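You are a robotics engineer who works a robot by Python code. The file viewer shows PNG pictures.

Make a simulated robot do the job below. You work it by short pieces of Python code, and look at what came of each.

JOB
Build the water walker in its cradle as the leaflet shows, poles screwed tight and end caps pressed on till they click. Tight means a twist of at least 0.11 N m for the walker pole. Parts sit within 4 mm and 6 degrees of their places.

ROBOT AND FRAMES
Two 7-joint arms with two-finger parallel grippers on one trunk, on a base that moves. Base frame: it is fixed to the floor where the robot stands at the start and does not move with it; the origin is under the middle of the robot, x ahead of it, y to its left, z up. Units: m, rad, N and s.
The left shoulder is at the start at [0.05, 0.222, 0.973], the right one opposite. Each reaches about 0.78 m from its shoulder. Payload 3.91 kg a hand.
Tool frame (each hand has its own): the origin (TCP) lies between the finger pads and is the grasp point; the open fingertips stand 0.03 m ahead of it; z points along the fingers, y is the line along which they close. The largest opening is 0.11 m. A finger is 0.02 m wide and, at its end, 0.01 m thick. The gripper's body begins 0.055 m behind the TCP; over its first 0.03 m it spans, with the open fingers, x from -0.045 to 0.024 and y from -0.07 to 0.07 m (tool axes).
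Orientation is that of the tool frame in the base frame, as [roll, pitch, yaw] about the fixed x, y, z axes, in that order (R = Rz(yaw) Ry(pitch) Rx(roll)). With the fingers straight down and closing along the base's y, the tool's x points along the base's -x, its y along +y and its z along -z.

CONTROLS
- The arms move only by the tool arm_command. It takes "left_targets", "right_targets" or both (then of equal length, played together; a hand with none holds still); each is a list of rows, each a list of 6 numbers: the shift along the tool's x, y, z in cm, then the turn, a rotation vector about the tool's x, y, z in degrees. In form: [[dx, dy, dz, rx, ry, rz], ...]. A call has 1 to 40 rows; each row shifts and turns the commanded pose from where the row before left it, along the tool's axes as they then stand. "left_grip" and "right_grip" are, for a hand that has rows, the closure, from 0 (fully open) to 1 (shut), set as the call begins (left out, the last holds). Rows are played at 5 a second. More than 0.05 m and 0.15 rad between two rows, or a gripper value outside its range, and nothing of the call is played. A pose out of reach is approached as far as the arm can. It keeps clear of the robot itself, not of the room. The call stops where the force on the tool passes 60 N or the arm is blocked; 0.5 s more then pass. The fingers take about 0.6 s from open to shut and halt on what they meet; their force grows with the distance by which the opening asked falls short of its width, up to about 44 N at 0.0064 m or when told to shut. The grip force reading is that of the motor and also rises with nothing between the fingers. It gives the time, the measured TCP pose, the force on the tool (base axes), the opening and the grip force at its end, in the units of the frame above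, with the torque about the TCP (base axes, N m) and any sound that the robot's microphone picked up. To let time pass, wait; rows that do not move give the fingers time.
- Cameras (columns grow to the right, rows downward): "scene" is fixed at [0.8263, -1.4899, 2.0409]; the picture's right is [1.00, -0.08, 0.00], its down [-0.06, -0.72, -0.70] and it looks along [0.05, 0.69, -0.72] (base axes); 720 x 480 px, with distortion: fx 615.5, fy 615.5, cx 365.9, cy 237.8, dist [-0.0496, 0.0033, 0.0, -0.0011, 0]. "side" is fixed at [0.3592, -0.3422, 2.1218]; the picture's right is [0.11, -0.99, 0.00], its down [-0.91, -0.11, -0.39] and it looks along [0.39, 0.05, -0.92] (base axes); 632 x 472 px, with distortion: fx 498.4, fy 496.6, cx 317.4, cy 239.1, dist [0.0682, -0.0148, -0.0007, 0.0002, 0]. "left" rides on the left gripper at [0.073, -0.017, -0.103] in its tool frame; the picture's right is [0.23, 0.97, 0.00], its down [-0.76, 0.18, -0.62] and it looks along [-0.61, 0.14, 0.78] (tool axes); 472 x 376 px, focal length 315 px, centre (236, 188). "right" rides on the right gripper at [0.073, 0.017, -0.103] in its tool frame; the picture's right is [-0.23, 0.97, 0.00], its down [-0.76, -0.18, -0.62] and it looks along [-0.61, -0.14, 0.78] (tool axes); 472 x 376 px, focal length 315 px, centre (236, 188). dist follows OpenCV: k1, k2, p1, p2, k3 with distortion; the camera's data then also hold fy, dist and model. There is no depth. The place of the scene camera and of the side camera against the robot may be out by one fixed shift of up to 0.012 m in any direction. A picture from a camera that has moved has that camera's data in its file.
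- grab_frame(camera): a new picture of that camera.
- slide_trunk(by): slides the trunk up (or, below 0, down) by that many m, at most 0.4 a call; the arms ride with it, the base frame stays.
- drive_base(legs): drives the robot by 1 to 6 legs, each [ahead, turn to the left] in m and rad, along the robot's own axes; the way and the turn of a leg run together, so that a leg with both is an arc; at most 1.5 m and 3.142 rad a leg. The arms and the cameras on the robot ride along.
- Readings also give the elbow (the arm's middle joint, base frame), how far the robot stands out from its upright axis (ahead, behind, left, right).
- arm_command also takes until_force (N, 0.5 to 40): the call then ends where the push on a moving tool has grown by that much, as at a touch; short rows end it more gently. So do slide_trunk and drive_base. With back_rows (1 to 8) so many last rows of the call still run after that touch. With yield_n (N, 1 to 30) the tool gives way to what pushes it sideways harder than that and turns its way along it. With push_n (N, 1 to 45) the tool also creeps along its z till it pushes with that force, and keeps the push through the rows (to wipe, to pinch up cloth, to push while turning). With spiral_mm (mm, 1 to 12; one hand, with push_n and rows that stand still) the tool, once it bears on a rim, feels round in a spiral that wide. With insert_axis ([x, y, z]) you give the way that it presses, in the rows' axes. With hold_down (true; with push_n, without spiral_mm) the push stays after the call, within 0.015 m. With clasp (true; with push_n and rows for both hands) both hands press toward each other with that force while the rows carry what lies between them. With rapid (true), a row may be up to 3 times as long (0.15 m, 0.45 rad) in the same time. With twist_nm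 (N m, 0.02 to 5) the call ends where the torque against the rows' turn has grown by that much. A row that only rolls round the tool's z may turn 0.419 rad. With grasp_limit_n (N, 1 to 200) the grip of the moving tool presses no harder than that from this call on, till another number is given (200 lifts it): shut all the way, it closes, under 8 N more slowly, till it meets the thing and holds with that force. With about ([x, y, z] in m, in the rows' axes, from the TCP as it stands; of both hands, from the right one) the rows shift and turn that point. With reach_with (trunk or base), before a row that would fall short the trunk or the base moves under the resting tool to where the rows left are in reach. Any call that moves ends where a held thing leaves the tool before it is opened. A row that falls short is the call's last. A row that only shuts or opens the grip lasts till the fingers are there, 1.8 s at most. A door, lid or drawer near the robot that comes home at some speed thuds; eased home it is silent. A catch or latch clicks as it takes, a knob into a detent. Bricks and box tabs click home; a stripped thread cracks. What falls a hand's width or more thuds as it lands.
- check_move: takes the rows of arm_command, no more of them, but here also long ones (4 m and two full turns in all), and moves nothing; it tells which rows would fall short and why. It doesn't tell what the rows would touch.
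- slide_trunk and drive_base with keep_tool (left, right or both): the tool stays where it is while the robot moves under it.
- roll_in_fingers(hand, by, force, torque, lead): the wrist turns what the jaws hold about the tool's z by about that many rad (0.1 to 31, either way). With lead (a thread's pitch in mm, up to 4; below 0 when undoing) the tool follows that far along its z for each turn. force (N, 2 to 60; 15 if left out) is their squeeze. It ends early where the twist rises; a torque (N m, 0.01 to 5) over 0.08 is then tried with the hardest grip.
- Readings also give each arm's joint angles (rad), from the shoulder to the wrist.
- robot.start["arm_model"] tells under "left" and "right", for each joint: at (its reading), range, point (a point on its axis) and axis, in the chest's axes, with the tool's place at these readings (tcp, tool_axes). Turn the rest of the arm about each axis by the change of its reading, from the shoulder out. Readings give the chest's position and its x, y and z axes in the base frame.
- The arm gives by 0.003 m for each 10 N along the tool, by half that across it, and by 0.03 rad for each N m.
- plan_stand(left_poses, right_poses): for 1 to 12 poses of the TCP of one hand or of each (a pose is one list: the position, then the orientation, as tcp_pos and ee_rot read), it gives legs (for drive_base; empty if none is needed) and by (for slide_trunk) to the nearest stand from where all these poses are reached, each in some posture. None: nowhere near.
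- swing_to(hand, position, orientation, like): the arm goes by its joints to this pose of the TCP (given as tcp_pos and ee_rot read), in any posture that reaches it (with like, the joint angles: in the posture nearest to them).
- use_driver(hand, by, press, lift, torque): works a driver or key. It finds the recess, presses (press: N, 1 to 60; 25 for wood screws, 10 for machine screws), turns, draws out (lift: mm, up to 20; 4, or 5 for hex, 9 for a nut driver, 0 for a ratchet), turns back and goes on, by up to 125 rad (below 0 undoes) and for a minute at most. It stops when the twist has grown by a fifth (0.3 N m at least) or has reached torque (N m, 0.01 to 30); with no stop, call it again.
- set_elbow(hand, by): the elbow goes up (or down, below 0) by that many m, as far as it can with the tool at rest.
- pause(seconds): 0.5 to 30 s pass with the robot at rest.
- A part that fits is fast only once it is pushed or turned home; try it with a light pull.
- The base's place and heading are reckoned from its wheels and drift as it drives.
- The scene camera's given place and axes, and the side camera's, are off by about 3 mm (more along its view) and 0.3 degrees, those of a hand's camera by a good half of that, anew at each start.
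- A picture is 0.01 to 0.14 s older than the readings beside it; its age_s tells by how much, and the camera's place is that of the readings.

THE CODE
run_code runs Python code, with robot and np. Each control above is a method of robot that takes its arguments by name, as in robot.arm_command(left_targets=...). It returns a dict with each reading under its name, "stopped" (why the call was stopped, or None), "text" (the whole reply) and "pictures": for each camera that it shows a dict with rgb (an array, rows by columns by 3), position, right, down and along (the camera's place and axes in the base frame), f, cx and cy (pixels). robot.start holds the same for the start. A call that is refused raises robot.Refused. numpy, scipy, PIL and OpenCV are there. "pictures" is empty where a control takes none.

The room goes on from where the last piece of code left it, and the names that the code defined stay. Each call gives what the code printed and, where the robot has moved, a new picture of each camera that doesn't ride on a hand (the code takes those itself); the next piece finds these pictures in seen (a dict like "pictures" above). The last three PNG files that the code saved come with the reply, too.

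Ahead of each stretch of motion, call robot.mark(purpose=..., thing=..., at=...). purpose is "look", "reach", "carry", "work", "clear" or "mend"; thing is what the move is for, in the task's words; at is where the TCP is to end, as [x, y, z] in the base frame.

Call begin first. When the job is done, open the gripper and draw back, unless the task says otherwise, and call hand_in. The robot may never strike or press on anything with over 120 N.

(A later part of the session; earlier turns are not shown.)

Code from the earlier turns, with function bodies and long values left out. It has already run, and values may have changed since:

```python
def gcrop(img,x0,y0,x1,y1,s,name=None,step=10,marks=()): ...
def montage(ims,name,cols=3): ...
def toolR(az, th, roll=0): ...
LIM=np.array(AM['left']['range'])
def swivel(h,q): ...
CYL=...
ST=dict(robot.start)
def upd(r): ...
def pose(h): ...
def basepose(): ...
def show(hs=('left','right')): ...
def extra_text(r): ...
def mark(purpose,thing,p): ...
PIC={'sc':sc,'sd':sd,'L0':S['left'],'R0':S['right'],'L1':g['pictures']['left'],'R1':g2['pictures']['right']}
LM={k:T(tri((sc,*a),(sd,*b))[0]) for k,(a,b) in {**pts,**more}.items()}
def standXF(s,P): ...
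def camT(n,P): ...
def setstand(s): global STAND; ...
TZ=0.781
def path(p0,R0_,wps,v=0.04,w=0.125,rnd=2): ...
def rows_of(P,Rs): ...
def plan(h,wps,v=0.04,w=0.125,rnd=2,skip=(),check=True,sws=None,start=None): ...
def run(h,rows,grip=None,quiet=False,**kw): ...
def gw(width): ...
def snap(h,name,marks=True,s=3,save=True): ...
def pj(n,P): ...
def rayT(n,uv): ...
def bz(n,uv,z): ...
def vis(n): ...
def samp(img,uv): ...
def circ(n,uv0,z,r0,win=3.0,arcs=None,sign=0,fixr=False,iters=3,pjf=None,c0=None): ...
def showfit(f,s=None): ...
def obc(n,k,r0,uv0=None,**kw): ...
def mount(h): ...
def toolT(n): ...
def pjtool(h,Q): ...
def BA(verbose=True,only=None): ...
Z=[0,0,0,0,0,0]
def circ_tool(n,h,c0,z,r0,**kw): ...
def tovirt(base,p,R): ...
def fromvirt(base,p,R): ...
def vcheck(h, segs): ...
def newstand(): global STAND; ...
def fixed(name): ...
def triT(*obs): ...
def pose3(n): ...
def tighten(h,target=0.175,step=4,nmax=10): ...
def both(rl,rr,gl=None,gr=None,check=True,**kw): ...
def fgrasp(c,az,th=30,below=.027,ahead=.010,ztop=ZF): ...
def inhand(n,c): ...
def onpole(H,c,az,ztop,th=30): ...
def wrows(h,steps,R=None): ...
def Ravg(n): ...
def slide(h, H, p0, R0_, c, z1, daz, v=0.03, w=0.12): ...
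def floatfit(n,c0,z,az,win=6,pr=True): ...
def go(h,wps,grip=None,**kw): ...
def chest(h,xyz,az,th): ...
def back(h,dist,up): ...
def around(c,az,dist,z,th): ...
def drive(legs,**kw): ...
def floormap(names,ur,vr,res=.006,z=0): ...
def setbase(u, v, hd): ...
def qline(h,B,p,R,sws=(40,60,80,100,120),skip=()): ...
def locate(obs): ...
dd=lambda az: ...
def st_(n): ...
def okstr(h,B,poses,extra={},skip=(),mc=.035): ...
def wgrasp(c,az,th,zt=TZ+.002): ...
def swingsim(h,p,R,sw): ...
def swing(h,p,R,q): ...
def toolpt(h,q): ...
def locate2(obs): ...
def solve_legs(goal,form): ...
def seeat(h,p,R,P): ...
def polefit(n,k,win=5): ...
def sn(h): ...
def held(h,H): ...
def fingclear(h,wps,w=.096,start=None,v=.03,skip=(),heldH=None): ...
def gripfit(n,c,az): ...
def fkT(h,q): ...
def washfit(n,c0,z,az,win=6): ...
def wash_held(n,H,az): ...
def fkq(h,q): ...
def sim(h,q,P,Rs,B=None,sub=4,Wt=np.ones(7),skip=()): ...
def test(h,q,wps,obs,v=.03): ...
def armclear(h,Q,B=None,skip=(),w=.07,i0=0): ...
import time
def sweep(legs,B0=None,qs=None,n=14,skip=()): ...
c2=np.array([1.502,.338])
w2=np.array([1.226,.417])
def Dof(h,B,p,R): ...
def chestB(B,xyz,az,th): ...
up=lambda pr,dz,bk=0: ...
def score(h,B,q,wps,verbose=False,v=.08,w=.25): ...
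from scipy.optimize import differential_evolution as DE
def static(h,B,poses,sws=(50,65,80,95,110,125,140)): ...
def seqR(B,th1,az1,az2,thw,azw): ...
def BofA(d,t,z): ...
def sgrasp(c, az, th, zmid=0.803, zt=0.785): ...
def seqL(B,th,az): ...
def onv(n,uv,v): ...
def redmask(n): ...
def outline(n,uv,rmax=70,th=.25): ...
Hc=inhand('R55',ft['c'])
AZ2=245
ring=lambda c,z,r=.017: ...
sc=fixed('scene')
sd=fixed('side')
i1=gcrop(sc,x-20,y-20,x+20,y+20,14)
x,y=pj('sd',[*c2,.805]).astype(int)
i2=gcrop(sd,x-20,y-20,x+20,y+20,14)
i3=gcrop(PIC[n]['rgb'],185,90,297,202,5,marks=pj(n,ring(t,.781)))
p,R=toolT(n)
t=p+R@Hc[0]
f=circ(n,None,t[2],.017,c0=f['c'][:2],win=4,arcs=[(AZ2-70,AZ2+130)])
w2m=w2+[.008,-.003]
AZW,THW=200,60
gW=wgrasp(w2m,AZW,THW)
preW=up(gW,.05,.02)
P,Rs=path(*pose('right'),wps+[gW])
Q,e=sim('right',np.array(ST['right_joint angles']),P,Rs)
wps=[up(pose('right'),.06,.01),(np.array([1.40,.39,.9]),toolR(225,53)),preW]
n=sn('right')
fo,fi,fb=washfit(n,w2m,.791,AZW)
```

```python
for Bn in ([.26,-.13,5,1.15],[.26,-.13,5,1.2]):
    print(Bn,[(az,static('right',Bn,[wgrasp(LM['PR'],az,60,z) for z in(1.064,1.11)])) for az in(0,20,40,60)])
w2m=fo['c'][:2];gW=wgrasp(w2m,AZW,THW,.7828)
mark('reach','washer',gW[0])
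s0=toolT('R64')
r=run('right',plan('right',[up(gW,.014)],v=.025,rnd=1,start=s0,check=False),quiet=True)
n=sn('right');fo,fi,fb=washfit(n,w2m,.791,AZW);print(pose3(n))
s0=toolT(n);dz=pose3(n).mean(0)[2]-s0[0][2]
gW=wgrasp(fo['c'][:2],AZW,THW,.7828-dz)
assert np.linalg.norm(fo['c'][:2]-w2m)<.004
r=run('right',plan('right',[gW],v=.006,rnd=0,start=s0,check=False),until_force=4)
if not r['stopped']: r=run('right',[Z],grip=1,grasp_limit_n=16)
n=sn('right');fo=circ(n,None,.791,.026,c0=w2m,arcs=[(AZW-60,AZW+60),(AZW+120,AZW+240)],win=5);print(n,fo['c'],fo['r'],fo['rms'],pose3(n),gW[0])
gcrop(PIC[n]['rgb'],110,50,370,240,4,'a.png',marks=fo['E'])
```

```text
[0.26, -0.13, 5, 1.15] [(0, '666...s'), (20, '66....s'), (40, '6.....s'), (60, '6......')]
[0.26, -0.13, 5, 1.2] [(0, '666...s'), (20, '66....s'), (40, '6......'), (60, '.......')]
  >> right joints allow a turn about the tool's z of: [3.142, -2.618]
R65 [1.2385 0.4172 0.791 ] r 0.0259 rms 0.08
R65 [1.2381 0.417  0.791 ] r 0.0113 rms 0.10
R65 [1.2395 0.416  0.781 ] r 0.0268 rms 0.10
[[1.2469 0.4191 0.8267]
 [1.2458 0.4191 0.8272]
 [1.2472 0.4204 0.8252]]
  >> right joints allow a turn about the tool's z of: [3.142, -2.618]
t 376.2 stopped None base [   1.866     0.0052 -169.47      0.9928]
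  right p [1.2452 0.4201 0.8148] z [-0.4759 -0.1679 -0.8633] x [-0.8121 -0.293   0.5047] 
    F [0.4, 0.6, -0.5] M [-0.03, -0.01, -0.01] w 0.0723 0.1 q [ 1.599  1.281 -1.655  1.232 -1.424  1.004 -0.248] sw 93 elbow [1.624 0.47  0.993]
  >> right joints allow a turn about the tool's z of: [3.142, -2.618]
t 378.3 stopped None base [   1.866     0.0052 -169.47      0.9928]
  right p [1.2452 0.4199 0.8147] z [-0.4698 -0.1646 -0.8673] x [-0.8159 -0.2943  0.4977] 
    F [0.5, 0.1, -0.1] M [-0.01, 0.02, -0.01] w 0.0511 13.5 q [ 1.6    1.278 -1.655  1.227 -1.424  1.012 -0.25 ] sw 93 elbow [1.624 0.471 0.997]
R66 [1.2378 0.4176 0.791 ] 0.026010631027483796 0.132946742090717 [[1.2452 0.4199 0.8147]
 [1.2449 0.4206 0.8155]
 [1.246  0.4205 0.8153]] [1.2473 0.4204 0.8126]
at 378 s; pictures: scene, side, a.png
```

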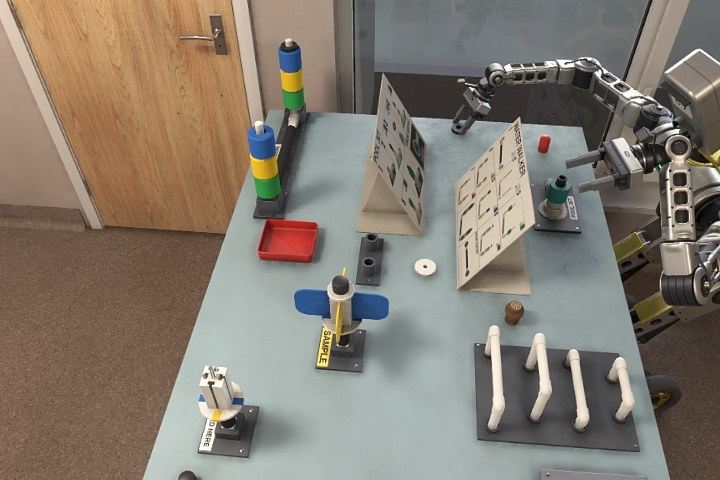

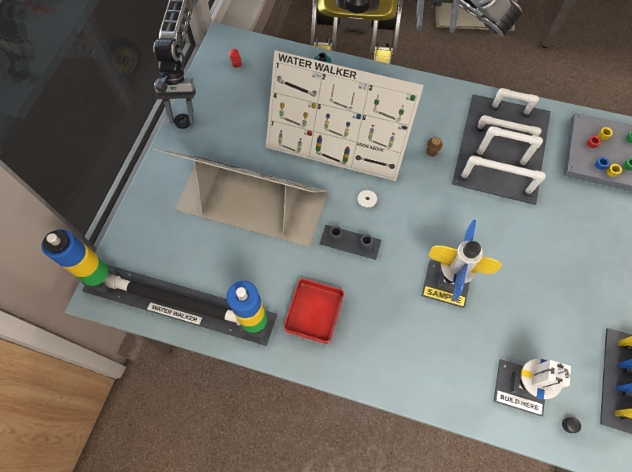

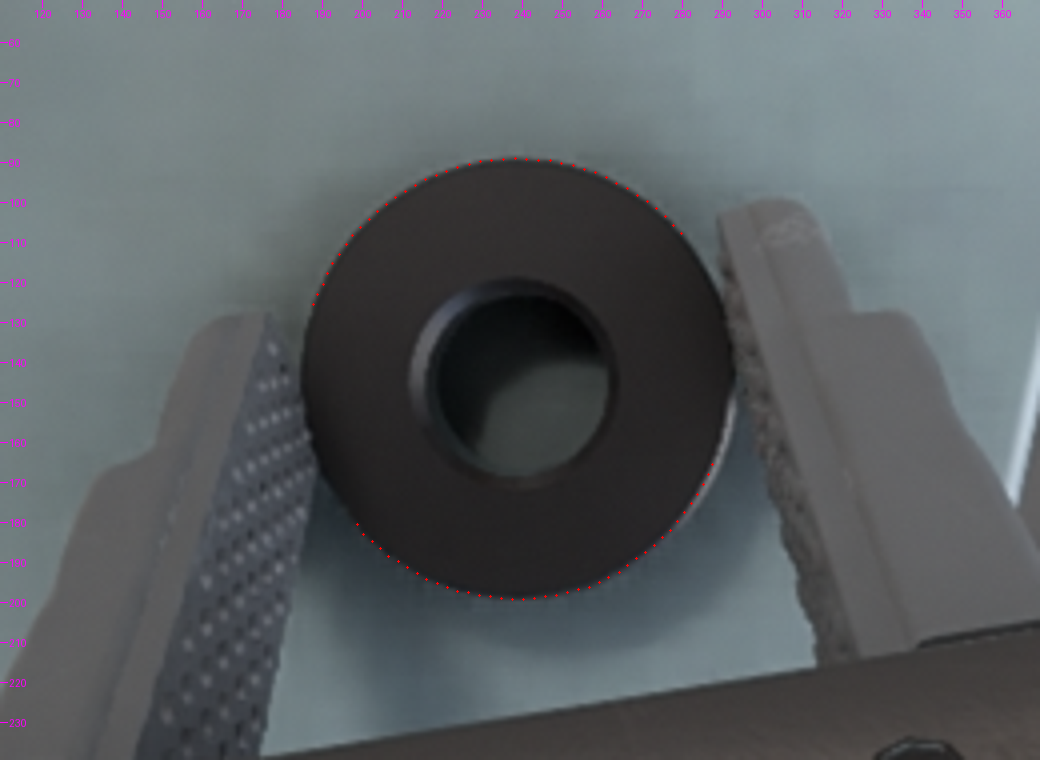

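```python
Hw=inhand('R66',fo['c']);print(Hw)
tr=chest('right',[.44,-.27,.13],10,45)
wps=[up(pose('right'),.07,.01),tr]
P,Rs=path(*pose('right'),wps);Q,e=sim('right',np.array(ST['right_joint angles']),P,Rs);cl=armclear('right',Q,w=.052,i0=1);print(tr[0],e,Q[-1].round(2),cl)
assert cl[0][0]>.05 and cl[2]>.02 and e<.002
mark('carry','washer',tr[0])
r=go('right',wps,check=False)
n=sn('right');print('washer moved in the fingers:',np.abs(PIC[n]['rgb'][95:195,195:280]-PIC['R66']['rgb'][95:195,195:280]).mean())
gcrop(PIC[n]['rgb'],110,50,370,240,3,'a.png',marks=fo['E'])
A=basepose();A[2]%=360;qL=np.array(ST['left_joint angles']);cS=np.array([1.5125,.3345])
def seqL(B,th,az):
    g=sgrasp(cS,az,th,.805);g0=sgrasp(cS+[.03,-.04],(az*3+B[2])/4,th-20,.805)
    return [up(g0,.25),up(g,.07),g,up(g,.07),up(g0,.25),chestB(B,[.48,.25,.1],-10,45)]
st_k=CYL.pop('stack')
for az in (45,70,95):
    f=lambda x:-min(score('left',BofA(*x[:3]),qL,seqL(BofA(*x[:3]),x[3],az)),1.3)-x[3]/100-x[1]/200
    s=DE(f,[(-.16,-.04),(-70,-15),(1.08,1.19),(70,90)],popsize=6,maxiter=12,seed=2,polish=False)
    x=s.x;print(az,x.round(3),np.round(BofA(*x[:3]),3));print(score('left',BofA(*x[:3]),qL,seqL(BofA(*x[:3]),x[3],az),True))
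```

```text
(array([-0.0045, -0.0001,  0.0254]), array([ 0.4968,  0.0027, -0.8679]))
[1.384  0.1902 1.1228] 0.0001401440593888079 [ 2.19  1.1  -1.35  1.89 -1.53  1.58  0.65] ((0.136, 'win', 5), (0.041, 'table', 1), 0.131)
  >> right joints allow a turn about the tool's z of: [2.269, -3.665]
t 381.3 stopped None base [   1.8673    0.0052 -169.4757    0.988 ]
  right p [1.3851 0.1877 1.1234] z [-0.6608 -0.2469 -0.7088] x [-0.6663 -0.2419  0.7054] 
    F [-0.3, 0.1, -0.1] M [-0.02, 0.0, -0.02] w 0.0511 13.1 q [ 2.244  1.094 -1.405  1.871 -1.504  1.571  0.658] sw 75 elbow [1.611 0.444 1.09 ]
washer moved in the fingers: 28.088666666666665
45 [ -0.066 -45.039   1.101  89.923] [  1.93   -0.008 145.485   1.101]
    6 [ 1.55  0.17 -1.03  1.34 -1.66  1.74 -0.17] sw 64
    9 [ 1.42 -0.13 -1.35  0.77 -1.84  1.63 -0.87] sw 74
    10 [ 1.31 -0.16 -1.4   0.69 -1.89  1.5  -0.92] sw 74
    11 [ 1.42 -0.13 -1.35  0.77 -1.84  1.63 -0.87] sw 74
    14 [ 1.55  0.17 -1.03  1.34 -1.66  1.74 -0.17] sw 64
    19 [ 1.62  0.88 -0.75  1.86 -1.86  1.8   0.63] sw 56
   err 0.0022 mg [1.28 0.24 1.16 0.47 0.69 0.21 2.08] (0.052, 'jet', 10) (0.082, 'WW5', 17) 0.026
0.8437423677468807
70 [ -0.084 -48.132   1.141  89.225] [  1.947  -0.014 142.392   1.141]
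    5 [ 1.45  0.28 -1.05  1.49 -1.81  1.69  0.17] sw 64
    8 [ 1.34 -0.07 -1.32  0.75 -1.91  1.57 -0.48] sw 71
    9 [ 1.24 -0.13 -1.36  0.59 -1.95  1.42 -0.55] sw 71
    10 [ 1.34 -0.07 -1.32  0.75 -1.91  1.57 -0.48] sw 71
    13 [ 1.46  0.28 -1.06  1.49 -1.81  1.68  0.17] sw 65
    17 [ 1.61  0.88 -0.74  1.86 -1.86  1.81  0.63] sw 55
   err 0.0027 mg [1.3  0.27 1.2  0.46 0.68 0.2  2.18] (0.076, 'WW5', 14) (0.112, 'WW5', 15) 0.026
0.8083929425783714
95 [ -0.064 -48.694   1.177  89.391] [  1.928  -0.01  141.831   1.177]
    4 [ 1.37  0.28 -1.1   1.64 -1.97  1.7   0.6 ] sw 65
    7 [ 1.25 -0.04 -1.32  0.84 -1.98  1.54  0.03] sw 69
    8 [ 1.16 -0.11 -1.36  0.65 -2.02  1.39 -0.06] sw 68
    9 [ 1.25 -0.04 -1.32  0.84 -1.98  1.54  0.03] sw 69
    12 [ 1.38  0.28 -1.11  1.64 -1.96  1.7   0.61] sw 66
    17 [ 1.59  0.87 -0.71  1.86 -1.87  1.82  0.62] sw 54
   err 0.0026 mg [1.31 0.29 1.21 0.44 0.66 0.19 2.11] (0.075, 'WW5', 13) (0.125, 'WW5', 14) 0.023
0.7509088705456453
at 381 s; pictures: scene, side, a.png
```

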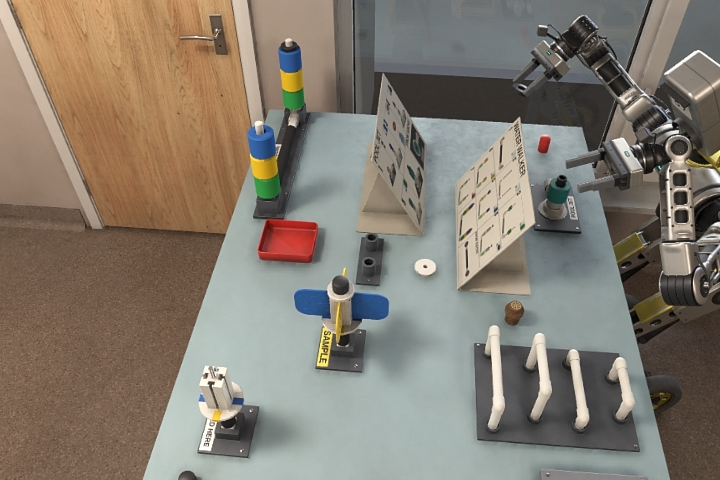

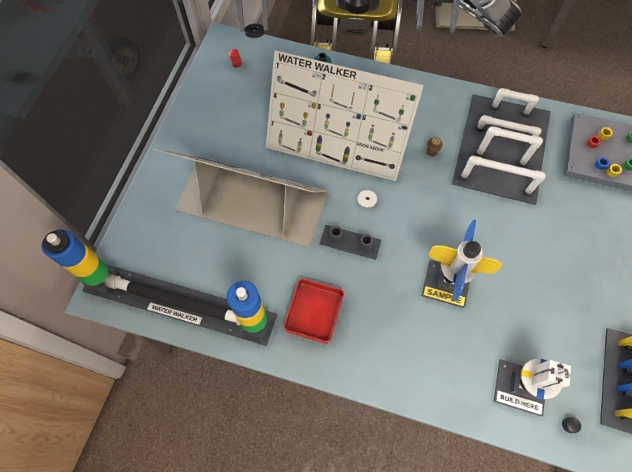

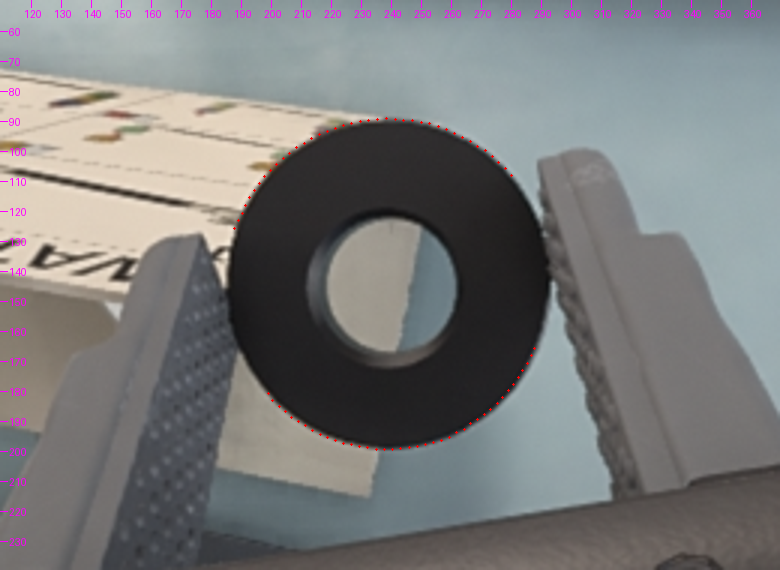

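```python
for Bn in ([.26,-.13,5,1.15],[.26,-.13,5,1.2],[.28,-.1,0,1.2],[.22,-.1,0,1.2],[.26,-.1,-10,1.2]):
    print(Bn)
    for th in (90,80,72):
        print('  ',th,[(k,az,static('left',Bn,[sgrasp(LM[k],az,th,z+.022,z) for z in(1.076,1.115)])) for k,azs in(('PL',(0,45)),('PR',(-45,0))) for az in azs])
for d,t,z,th,az in [(-.06,-50,1.18,90,55),(-.06,-50,1.18,80,55),(-.05,-55,1.18,80,55),(-.05,-55,1.18,90,55)]:
    B=BofA(d,t,z);print(np.round(B,3),th,az);print(score('left',B,qL,seqL(B,th,az),True))
sweep([[-.05,-55]],B0=A[:3]+[1.18]);print(ST['trunk travel left (down, up)'])
```

```text
[0.26, -0.13, 5, 1.15]
   90 [('PL', 0, '666....'), ('PL', 45, '666....'), ('PR', -45, '666....'), ('PR', 0, '666....')]
   80 [('PL', 0, '66.....'), ('PL', 45, '66.....'), ('PR', -45, '66.....'), ('PR', 0, '666....')]
   72 [('PL', 0, '6......'), ('PL', 45, '66.....'), ('PR', -45, '66.....'), ('PR', 0, '666....')]
[0.26, -0.13, 5, 1.2]
   90 [('PL', 0, '66.....'), ('PL', 45, '66.....'), ('PR', -45, '666....'), ('PR', 0, '666....')]
   80 [('PL', 0, '6......'), ('PL', 45, '66.....'), ('PR', -45, '66.....'), ('PR', 0, '66.....')]
   72 [('PL', 0, '6......'), ('PL', 45, '6......'), ('PR', -45, '6......'), ('PR', 0, '66.....')]
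[0.28, -0.1, 0, 1.2]
   90 [('PL', 0, '66.....'), ('PL', 45, '66.....'), ('PR', -45, '666....'), ('PR', 0, '666....')]
   80 [('PL', 0, '66.....'), ('PL', 45, '66.....'), ('PR', -45, '66.....'), ('PR', 0, '66.....')]
   72 [('PL', 0, '6......'), ('PL', 45, '66.....'), ('PR', -45, '6......'), ('PR', 0, '66.....')]
[0.22, -0.1, 0, 1.2]
   90 [('PL', 0, '66.....'), ('PL', 45, '66.....'), ('PR', -45, '666....'), ('PR', 0, '666....')]
   80 [('PL', 0, '6......'), ('PL', 45, '66.....'), ('PR', -45, '66.....'), ('PR', 0, '66.....')]
   72 [('PL', 0, '6......'), ('PL', 45, '6......'), ('PR', -45, '6......'), ('PR', 0, '66.....')]
[0.26, -0.1, -10, 1.2]
   90 [('PL', 0, '66.....'), ('PL', 45, '66.....'), ('PR', -45, '666....'), ('PR', 0, '666....')]
   80 [('PL', 0, '66.....'), ('PL', 45, '66.....'), ('PR', -45, '66....3'), ('PR', 0, '666....')]
   72 [('PL', 0, '6......'), ('PL', 45, '66.....'), ('PR', -45, '6.....3'), ('PR', 0, '666....')]
[  1.924  -0.009 140.524   1.18 ] 90 55
    5 [ 1.37  0.34 -1.08  1.59 -1.78  1.64  0.03] sw 65
    8 [ 1.27  0.   -1.38  0.89 -1.92  1.52 -0.63] sw 73
    9 [ 1.17 -0.07 -1.42  0.7  -1.96  1.38 -0.71] sw 73
    10 [ 1.27  0.   -1.38  0.89 -1.92  1.52 -0.63] sw 73
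    13 [ 1.37  0.34 -1.09  1.59 -1.78  1.64  0.04] sw 65
    18 [ 1.61  0.88 -0.75  1.86 -1.86  1.8   0.63] sw 56
   err 0.0023 mg [1.32 0.33 1.14 0.43 0.69 0.21 2.2 ] (0.068, 'WW5', 14) (0.13, 'WW5', 16) 0.027
0.836487526478292
[  1.924  -0.009 140.524   1.18 ] 80 55
    5 [ 1.29  0.44 -1.04  1.71 -1.8   1.48  0.03] sw 63
    8 [ 1.22  0.12 -1.31  1.02 -1.88  1.43 -0.64] sw 69
    9 [ 1.12  0.06 -1.35  0.86 -1.92  1.29 -0.73] sw 69
    10 [ 1.22  0.12 -1.31  1.02 -1.88  1.43 -0.64] sw 69
    13 [ 1.3   0.44 -1.04  1.71 -1.8   1.48  0.03] sw 64
    17 [ 1.62  0.89 -0.76  1.86 -1.85  1.79  0.63] sw 56
   err 0.0021 mg [1.34 0.46 1.22 0.4  0.68 0.22 2.18] (0.055, 'WW5', 5) (0.128, 'WW5', 15) 0.037
0.8623304513181393
[  1.913  -0.009 135.524   1.18 ] 80 55
    5 [ 1.26  0.55 -1.    1.82 -1.8   1.5   0.09] sw 63
    8 [ 1.18  0.26 -1.28  1.2  -1.9   1.45 -0.53] sw 69
    9 [ 1.08  0.21 -1.32  1.06 -1.95  1.31 -0.61] sw 69
    10 [ 1.18  0.26 -1.28  1.2  -1.9   1.45 -0.53] sw 69
    13 [ 1.26  0.55 -1.    1.82 -1.8   1.5   0.09] sw 64
    17 [ 1.61  0.88 -0.75  1.86 -1.86  1.8   0.63] sw 56
   err 0.0018 mg [1.34 0.61 1.24 0.39 0.68 0.21 2.18] (0.033, 'WW5', 6) (0.141, 'WW5', 14) 0.05
0.66
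[  1.913  -0.009 135.524   1.18 ] 90 55
    5 [ 1.34  0.45 -1.05  1.7  -1.78  1.66  0.1 ] sw 65
    8 [ 1.24  0.16 -1.36  1.08 -1.94  1.55 -0.51] sw 72
    9 [ 1.14  0.1  -1.4   0.94 -1.99  1.41 -0.57] sw 72
    10 [ 1.24  0.15 -1.35  1.08 -1.94  1.55 -0.51] sw 72
    13 [ 1.34  0.45 -1.05  1.7  -1.78  1.66  0.1 ] sw 65
    17 [ 1.61  0.88 -0.74  1.86 -1.86  1.8   0.63] sw 55
   err 0.0019 mg [1.33 0.5  1.16 0.42 0.7  0.2  2.19] (0.048, 'WW5', 6) (0.142, 'WW5', 15) 0.042
0.8099843738397885
[-0.05, -55] -> [  1.913  -0.009 135.524] (0.11, 'win', 'right', 'arm', np.float64(0.54))
[-0.231, 0.251]
at 381 s; pictures: none, as the robot has not moved
```

```python
b=basepose();setbase(b[0]-.008,b[1]+.003,b[2]);cS=np.array([1.5045,.3375])
mark('reach','end caps',sgrasp(cS,55,90,.805)[0])
r=upd(robot.slide_trunk(by=.19));extra_text(r)
r=drive([[-.065,-48]])
a,b=sn('left'),sn('right');print(a,b);show()
for n in(a,b): gcrop(PIC[n]['rgb'],0,0,472,280,3,n+'.png',step=20,marks=list(vis(n).values()));print(n,vis(n))
```

```text
t 387.0 None [  1.92   -0.005 141.794   1.177] [0.491, 0.293, 0.481, 0.543]
L61 R68
t 387.0 stopped None base [  1.9199  -0.0054 141.7939   1.1766]
  left p [1.4344 0.1228 1.3789] z [-0.7572  0.5984 -0.2617] x [-0.2025  0.1658  0.9651] 
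    F [0.0, 0.2, 0.0] M [0.03, -0.01, -0.02] w 0.0701 0.1 q [ 1.74   0.726 -0.745  2.049 -2.297  1.792  0.883] sw 61 elbow [ 1.446 -0.155  1.233]
  right p [1.7394 0.4779 1.3144] z [-0.6237  0.334  -0.7067] x [-0.6198  0.3394  0.7075] 
    F [-0.3, 0.0, -0.5] M [-0.01, -0.03, 0.01] w 0.0511 13.5 q [ 2.253  1.094 -1.414  1.871 -1.501  1.567  0.656] sw 75 elbow [2.085 0.473 1.277]
L61 {'sockL': array([133.2,  66.7]), 'blue1': array([ 22.1, 124.8]), 'yel1': array([205.1, 226.6]), 'wash1': array([139.1, 122.6]), 'cap1': array([191.7, 187.7]), 'wash2': array([231.3, 216. ]), 'cNL': array([138.3,  62.6])}
R68 {'yel1': array([76.5, 73.2]), 'cap2': array([158.4, 162.2]), 'pjnoz': array([  9.7, 251.4]), 'cap1': array([75.3, 29.7]), 'wash2': array([120.7,  51.9]), 'cFL': array([252.5, 176.8])}
at 387 s; pictures: scene, side, L61.png, R68.png
```

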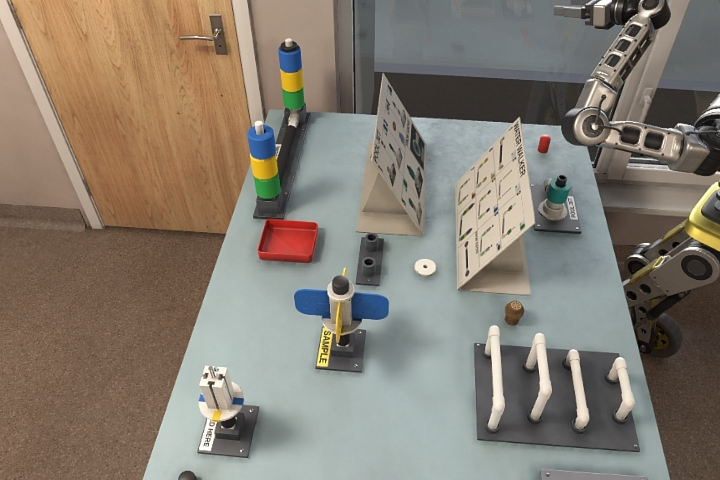

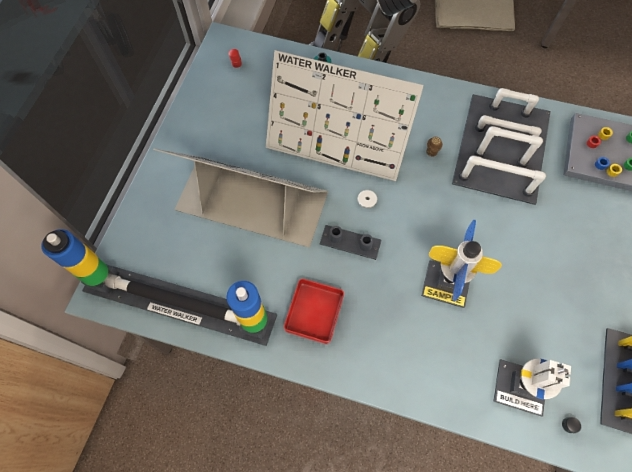

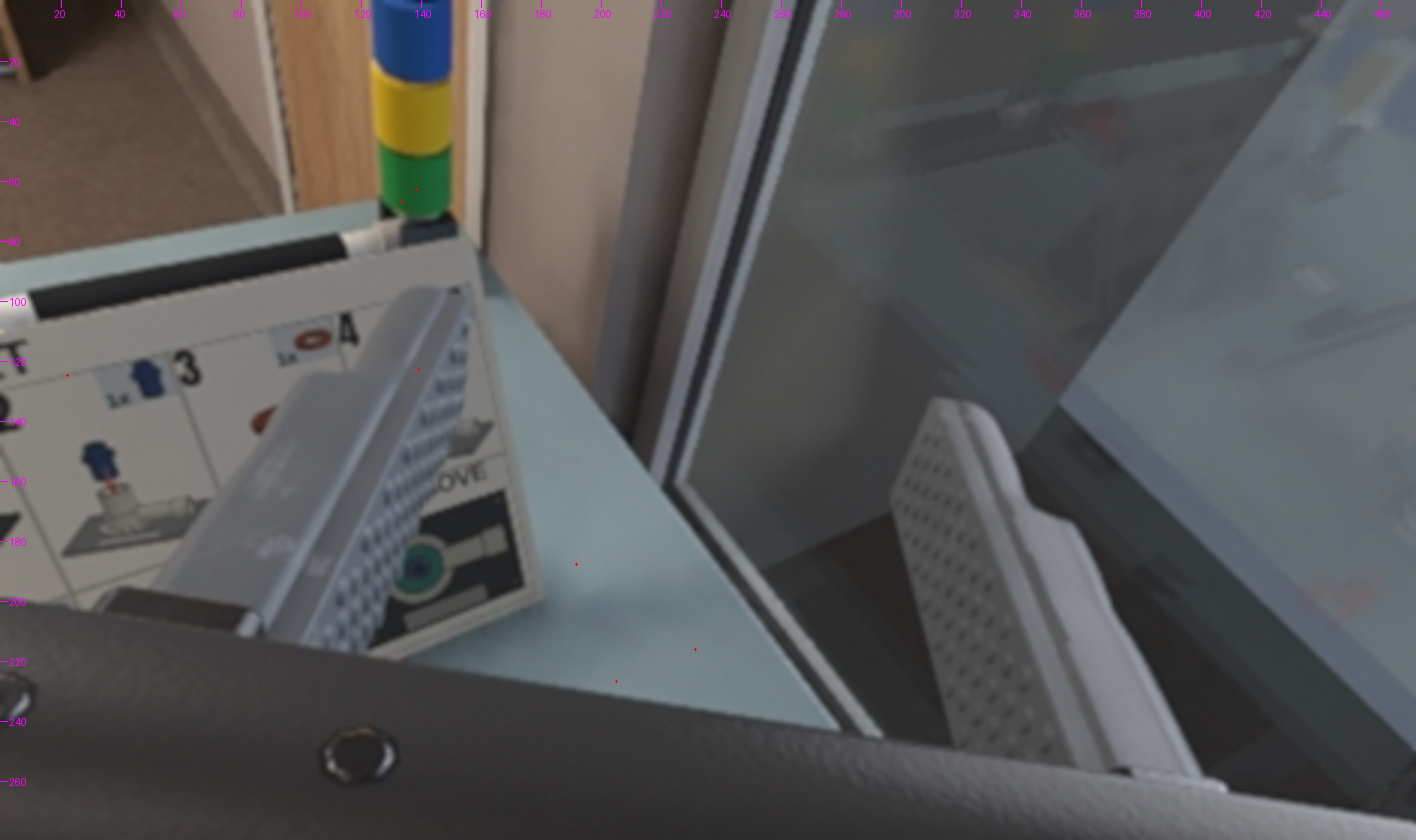

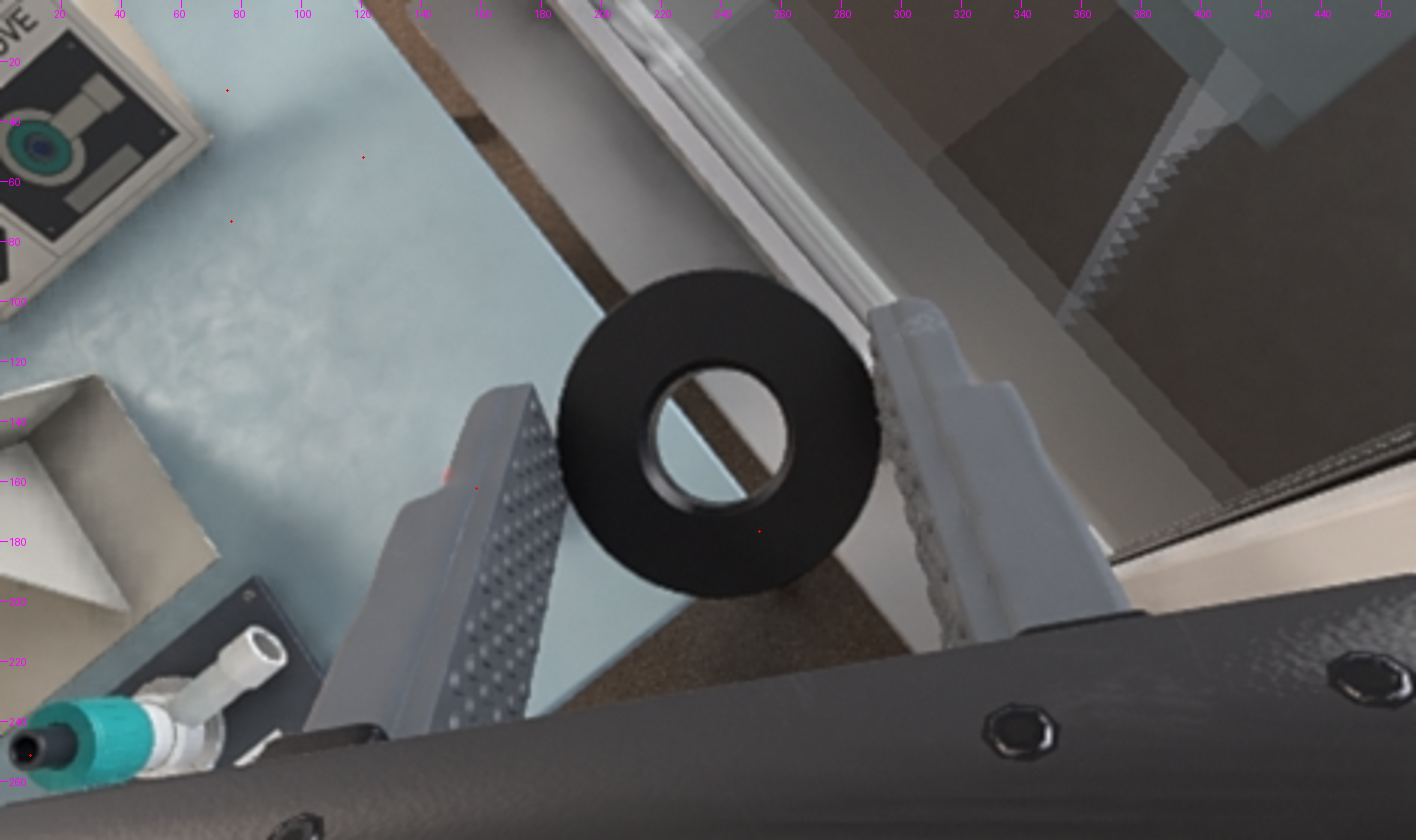

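```python
LM['PJc']=np.array([1.122,.322,.781])
locate2([('L61','PJc',[180.5,199]),('R68','PJc',[70,46]),('R68','pjnoz',[8,248.7]),('L61','sockL',[137.5,66.5])])
qL=np.array(ST['left_joint angles']);AZS=55;cS=np.array([1.503,.338])
gS=sgrasp(cS,AZS,90,.805);preS=up(gS,.085)
wps=[(np.array([1.52,.29,1.12]),toolR(90,65)),preS]
P,Rs=path(*pose('left'),wps+[gS]);Q,e=sim('left',qL,P,Rs);print(e,Q[-1].round(2),np.minimum(Q-LIM[:,0],LIM[:,1]-Q).min(0).round(2),armclear('left',Q,w=.06,skip=('table',)),swivel('left',Q[-1]),seeat('left',*preS,[*cS,.805]))
rows=plan('left',wps+[gS],skip=('table',),sws=(55,65,75,90))
```

```text
resid [-0.4  0.5  1.1  0.5 -0.1 -0.5 -0.2 -0.7] base [  1.9278   0.0015 142.7309   1.1766]
0.00016791712299780626 [ 1.18 -0.12 -1.41  0.61 -1.96  1.37 -0.79] [1.24 0.28 1.16 0.47 0.58 0.22 2.13] ((0.081, 'WW5', 12), (0.166, 'WW5', 13), 0.023) 71.74246947342004 [232.6112  84.1634]
  sw 55 arm 0.075 WW5 @10 | grip 0.166 WW5 @14 | self 0.018 mg 0.15 @0 Dmax 0.571 qend [ 1.1  -0.15 -1.14  0.61 -2.24  1.45 -0.83] unreach []
  sw 65 arm 0.081 WW5 @14 | grip 0.166 WW5 @14 | self 0.022 mg 0.26 @0 Dmax 0.571 qend [ 1.15 -0.13 -1.3   0.61 -2.07  1.41 -0.8 ] unreach []
  sw 75 arm 0.091 WW5 @15 | grip 0.166 WW5 @14 | self 0.024 mg 0.28 @21 Dmax 0.571 qend [ 1.2  -0.12 -1.46  0.61 -1.91  1.36 -0.78] unreach []
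  sw 90 arm 0.110 jet @21 | grip 0.166 WW5 @14 | self 0.027 mg 0.28 @21 Dmax 0.571 qend [ 1.28 -0.12 -1.7   0.61 -1.67  1.28 -0.76] unreach []
  n 21 check: every row is in reach
at 387 s; pictures: scene, side
```

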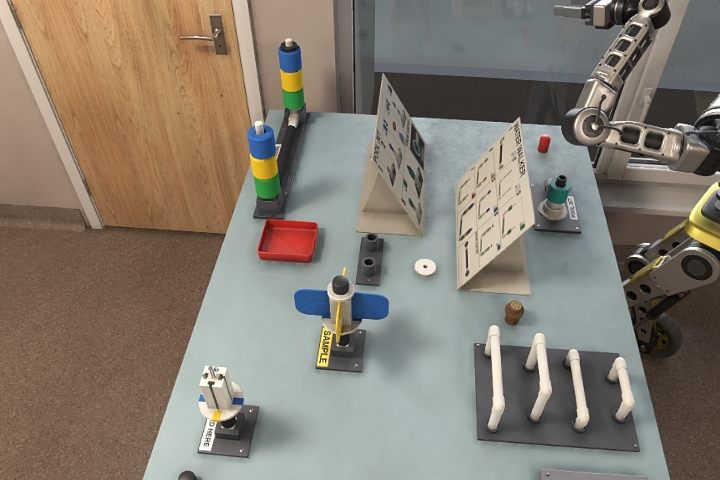

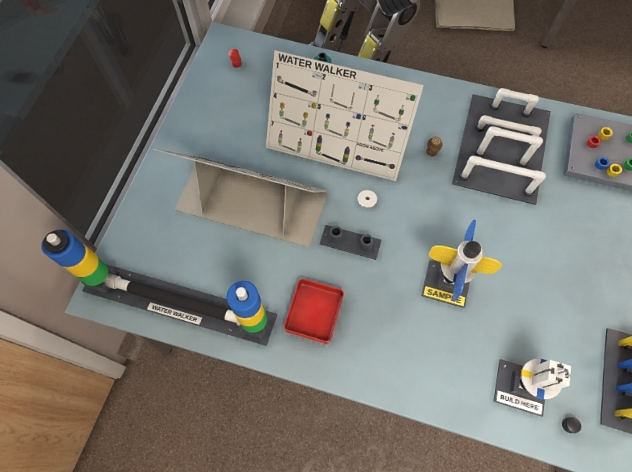

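```python
mark('reach','end caps',gS[0])
r=go('left',wps,grip=gw(.056),check=False)
n=sn('left');print(n,pose3(n))
gcrop(PIC[n]['rgb'],150,10,330,160,6,'a.png',marks=np.vstack([pj(n,ring(cS,.781)),pj(n,ring(cS,.828))]))
```

```text
>> left joints allow a turn about the tool's z of: [2.269, -3.84]
t 391.0 stopped None base [  1.9276   0.0017 142.7147   1.1766]
  left p [1.5054 0.3404 0.8992] z [ 0.0055 -0.0002 -1.    ] x [0.576  0.8175 0.003 ] 
    F [0.3, -0.1, 0.4] M [0.01, 0.03, -0.02] w 0.0549 0.2 q [ 1.311 -0.04  -1.381  0.831 -1.89   1.541 -0.681] sw 74 elbow [1.542 0.054 1.106]
L62 [[1.5054 0.3404 0.8992]
 [1.5059 0.3398 0.8987]
 [1.504  0.3394 0.9   ]]
at 391 s; pictures: scene, side, a.png
```

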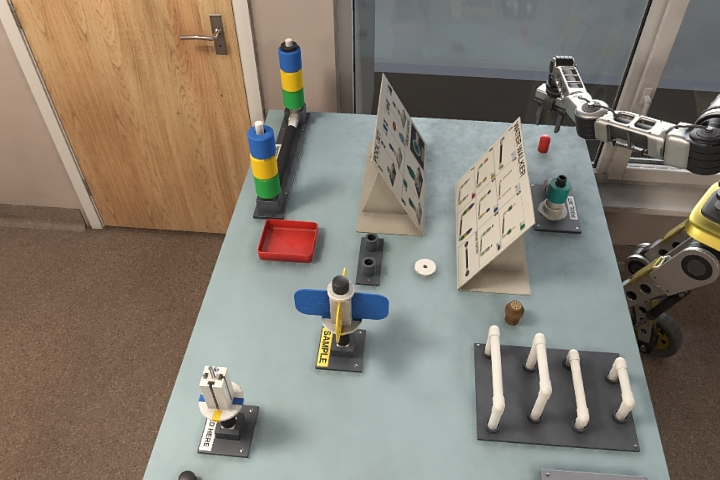

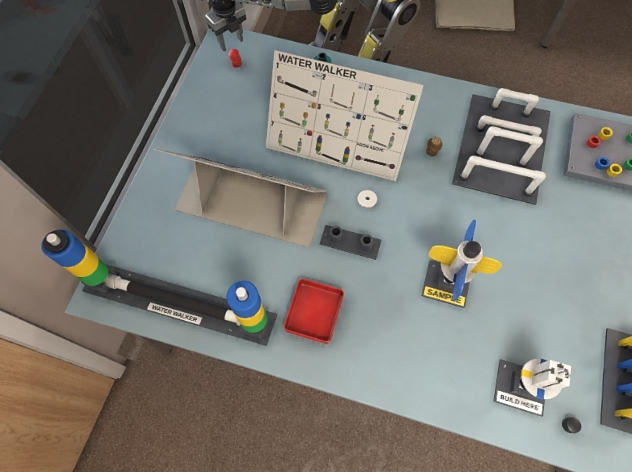

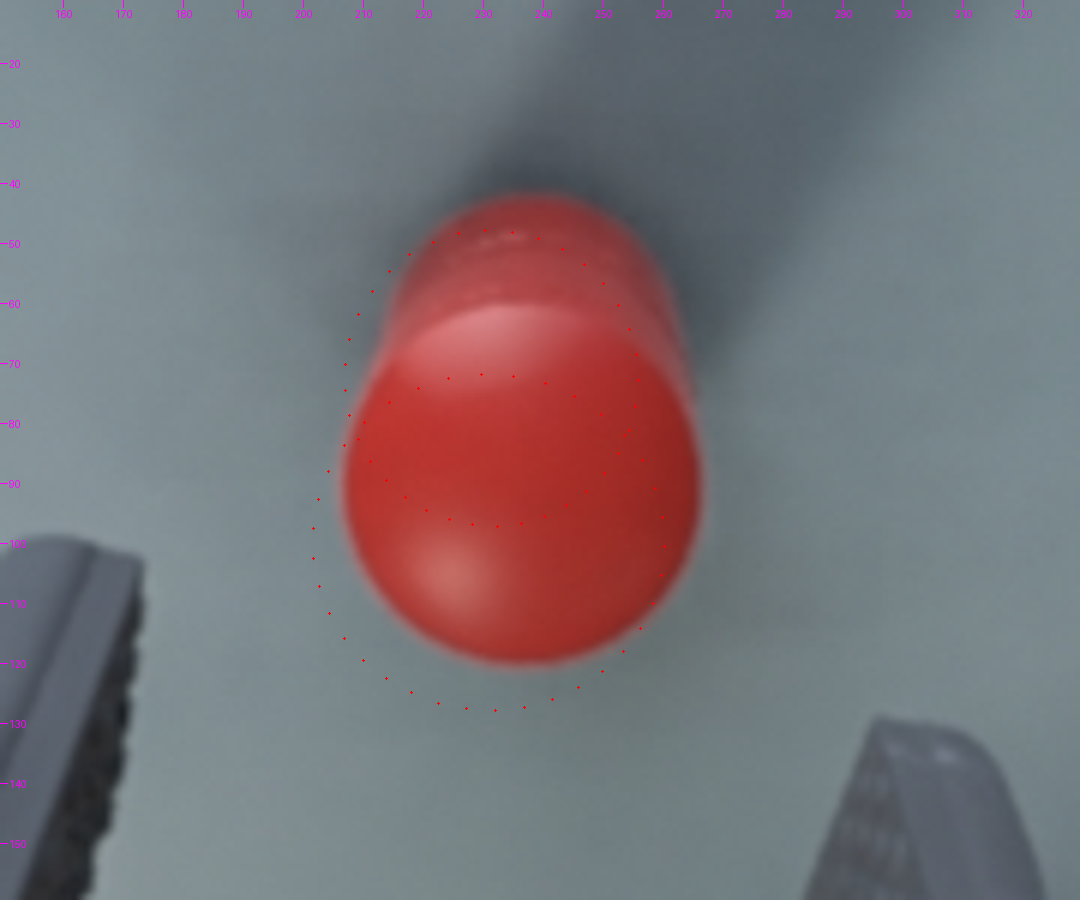

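```python
n='L62'
fb=circ(n,[238,66],TZ,.017,arcs=[(AZS-70,AZS+70)],win=3,fixr=True);print(fb['c'],fb['r'],fb['rms'])
for z in(.826,.829,.832):
    ft=circ(n,[236.5,90],z,.017,win=3,arcs=[(AZS+80,AZS+280)]);print(ft['c'],ft['r'],ft['rms'])
    ft=circ(n,[236.5,90],z,.017,win=3);print('   all',ft['c'],ft['r'],ft['rms'])
gcrop(PIC[n]['rgb'],180,20,300,140,8,'a.png',marks=np.vstack([fb['E'],ft['E']]))
```

```text
[1.5087 0.3396 0.781 ] 0.017 0.0832486219502783
[1.5077 0.3408 0.826 ] 0.017111000810067833 0.10060795201203335
   all [1.5078 0.3411 0.826 ] 0.01729185655756063 0.25441745628624796
[1.5081 0.3419 0.829 ] 0.01681889561814094 0.10696100477021266
   all [1.5082 0.3422 0.829 ] 0.016994795966992705 0.2822509736272748
[1.5085 0.3431 0.832 ] 0.01652544969946169 0.09654110068423845
   all [1.5086 0.3434 0.832 ] 0.01669656107087532 0.22421541062890157
at 391 s; pictures: a.png
```

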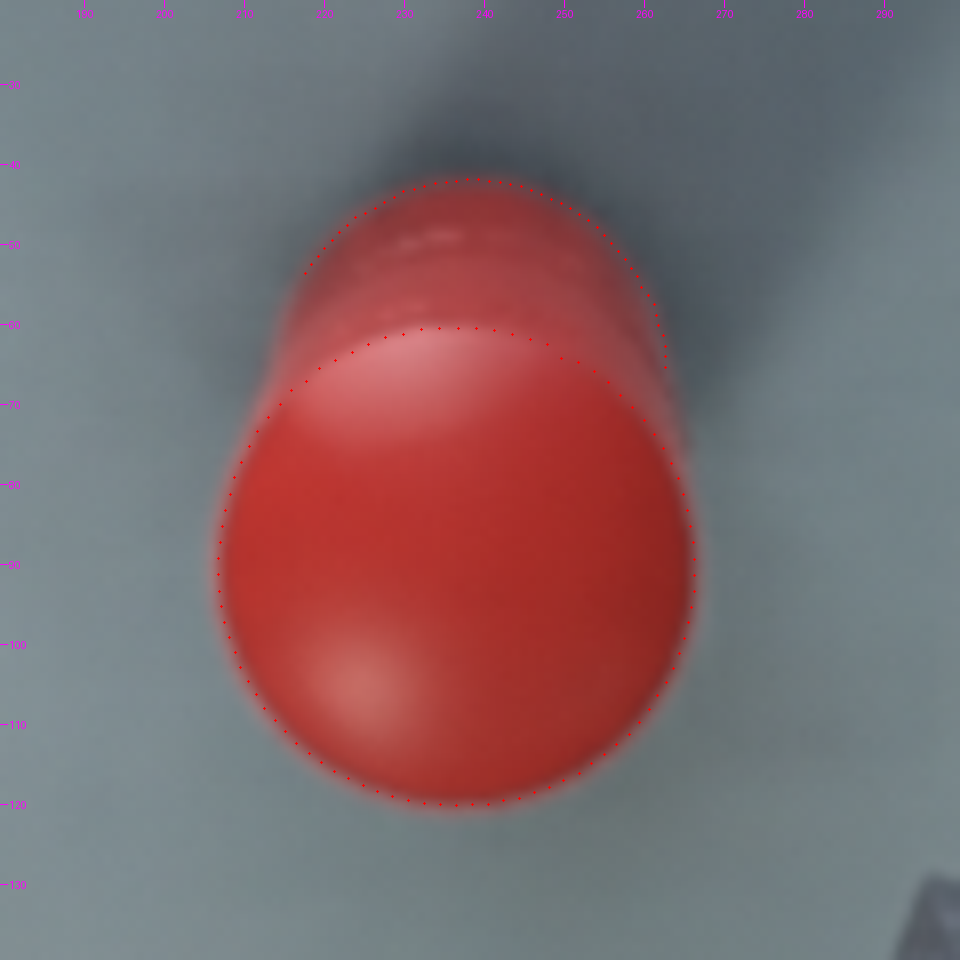

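```python
cS=np.array([1.5085,.3400]);gS=sgrasp(cS,AZS,90,.805,.7868)
mark('reach','end caps',gS[0])
r=run('left',plan('left',[up(gS,.055),up(gS,.014)],v=.025,rnd=1,start=toolT('L62'),check=False),quiet=True)
n=sn('left');fb=circ(n,None,TZ,.017,c0=cS,arcs=[(AZS-65,AZS+55)],win=5,fixr=True);print(fb['c'],fb['rms'],pose3(n))
assert np.linalg.norm(fb['c'][:2]-cS)<.004
gS=sgrasp(fb['c'][:2],AZS,90,.805,.7868)
r=run('left',plan('left',[gS],v=.008,rnd=0,start=toolT(n),check=False),until_force=4)
n0=sn('left')
if not r['stopped']: r=run('left',[Z],grip=1,grasp_limit_n=28)
n=sn('left');fb=circ(n,None,TZ,.017,c0=cS,arcs=[(AZS-60,AZS+50)],win=5,fixr=True);print(n,fb['c'],fb['rms'],pose3(n))
montage([gcrop(PIC[m]['rgb'],160,60,320,240,4,marks=np.vstack([pj(m,ring(fb['c'],z)) for z in(.781,.828)])) for m in(n0,n)],'a.png',2)
```

```text
>> left joints allow a turn about the tool's z of: [2.269, -3.84]
[1.509  0.3393 0.781 ] 0.060871078151796904 [[1.5083 0.3382 0.8319]
 [1.5094 0.3397 0.8313]
 [1.5082 0.3389 0.8329]]
  >> left joints allow a turn about the tool's z of: [2.269, -3.84]
t 393.4 stopped None base [  1.9276   0.0014 142.7104   1.1766]
  left p [1.5093 0.3405 0.8151] z [-0.0021 -0.0058 -1.    ] x [ 0.5735  0.8192 -0.006 ] 
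    F [1.3, 0.1, -0.8] M [0.0, 0.01, 0.02] w 0.0549 0.1 q [ 1.19  -0.131 -1.445  0.621 -1.939  1.368 -0.763] sw 74 elbow [1.571 0.066 1.072]
  >> left joints allow a turn about the tool's z of: [2.269, -3.84]
t 394.6 stopped None base [  1.9276   0.0015 142.7104   1.1766]
  left p [1.5091 0.3406 0.8152] z [-0.0031 -0.0051 -1.    ] x [ 0.5735  0.8192 -0.006 ] 
    F [-0.8, -0.2, -0.3] M [0.01, 0.0, -0.02] w 0.0336 24.6 q [ 1.19  -0.131 -1.447  0.623 -1.939  1.368 -0.763] sw 74 elbow [1.571 0.066 1.072]
L65 [1.5083 0.3399 0.781 ] 0.0611046427017579 [[1.5091 0.3406 0.8152]
 [1.51   0.3403 0.8144]
 [1.5083 0.3397 0.8154]]
at 395 s; pictures: scene, side, a.png
```

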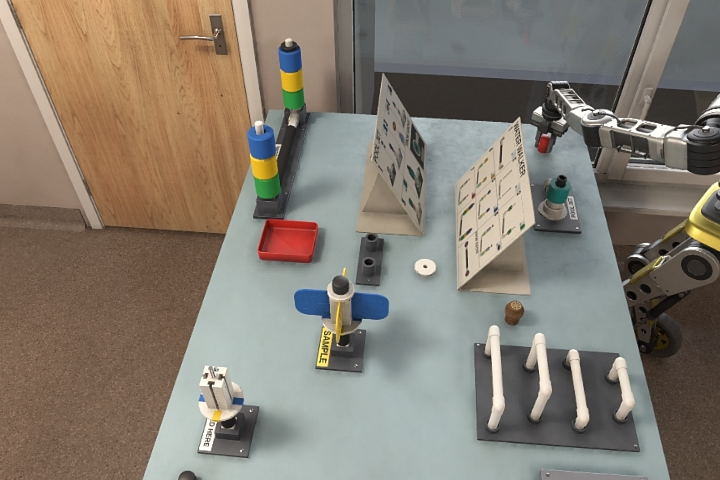

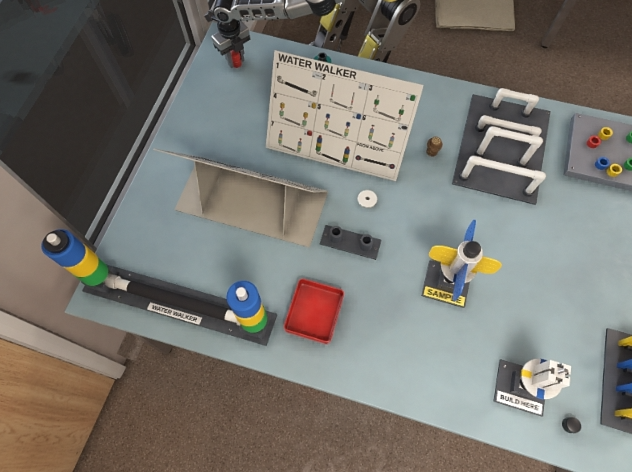

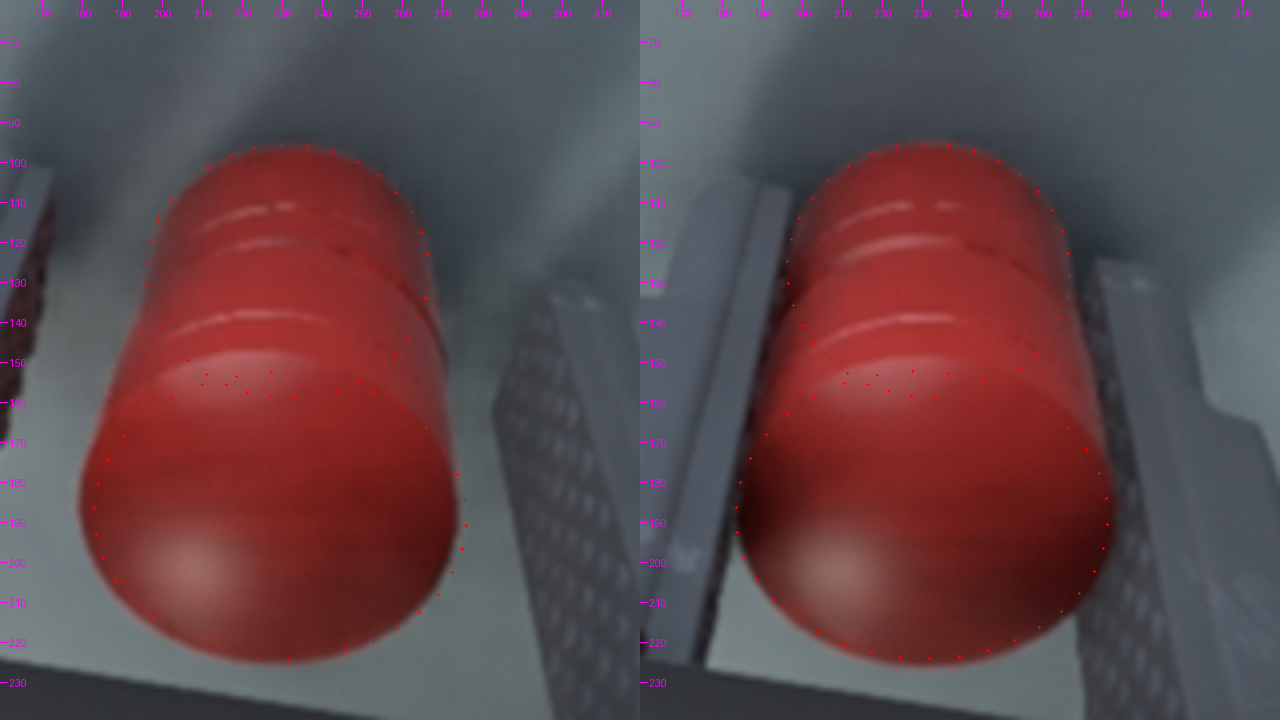

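```python
Hs=inhand('L65',fb['c']);print(Hs);E65=fb['E']
def capchk(n):
    return circ_tool(n,'left',Hs[0][:2],Hs[0][2],.017,arcs=[(-50,60)],win=5,fixr=True)
capchk('L65')
tl=chest('left',[.45,.16,.02],-25,80)
mark('carry','end caps',tl[0])
r=run('left',wrows('left',[[0,0,.006],[0,0,.012]]),quiet=True)
n=sn('left');f=capchk(n)
assert np.linalg.norm(f['c'][:2]-Hs[0][:2])<.0007 and f['rms']<.3
wps=[up(pose('left'),.2),tl]
P,Rs=path(*pose('left'),wps);Q,e=sim('left',np.array(ST['left_joint angles']),P,Rs);cl=armclear('left',Q,w=.035,skip=('table',));print(tl[0],e,Q[-1].round(2),cl,swivel('left',Q[-1]))
assert cl[0][0]>.05 and cl[1][0]>.05 and cl[2]>.015 and e<.003
r=go('left',wps,check=False)
n=sn('left');f=capchk(n)
gcrop(PIC[n]['rgb'],0,0,472,280,2,'a.png',marks=E65,step=40)
```

```text
(array([ 0.0004, -0.0001,  0.0344]), array([-0.0057, -0.0016, -1.    ]))
L65 tool c [ 0.0003 -0.0001  0.0344] r 0.0170 rms 0.06
  >> left joints allow a turn about the tool's z of: [2.269, -3.84]
L66 tool c [ 0.0004 -0.0001  0.0344] r 0.0170 rms 0.22
[1.4726 0.1468 1.1966] 9.417578907887289e-05 [ 1.7   0.61 -1.03  1.65 -1.51  2.03  0.63] ((0.101, 'jet', 0), (0.123, 'WW5', 12), 0.028) 68.71982068871807
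  >> left joints allow a turn about the tool's z of: [3.491, -2.443]
t 399.1 stopped None base [  1.9275   0.0015 142.7104   1.1764]
  left p [1.4733 0.1439 1.1965] z [-0.0766  0.1609 -0.984 ] x [-0.4607  0.8695  0.178 ] 
    F [0.1, -0.5, -0.2] M [-0.02, -0.01, 0.02] w 0.0336 25.0 q [ 1.965  0.698 -1.412  1.665 -1.312  1.791  0.597] sw 87 elbow [ 1.472 -0.154  1.273]
L67 tool c [0.0005 0.0003 0.0344] r 0.0170 rms 0.15
at 399 s; pictures: scene, side, a.png
```

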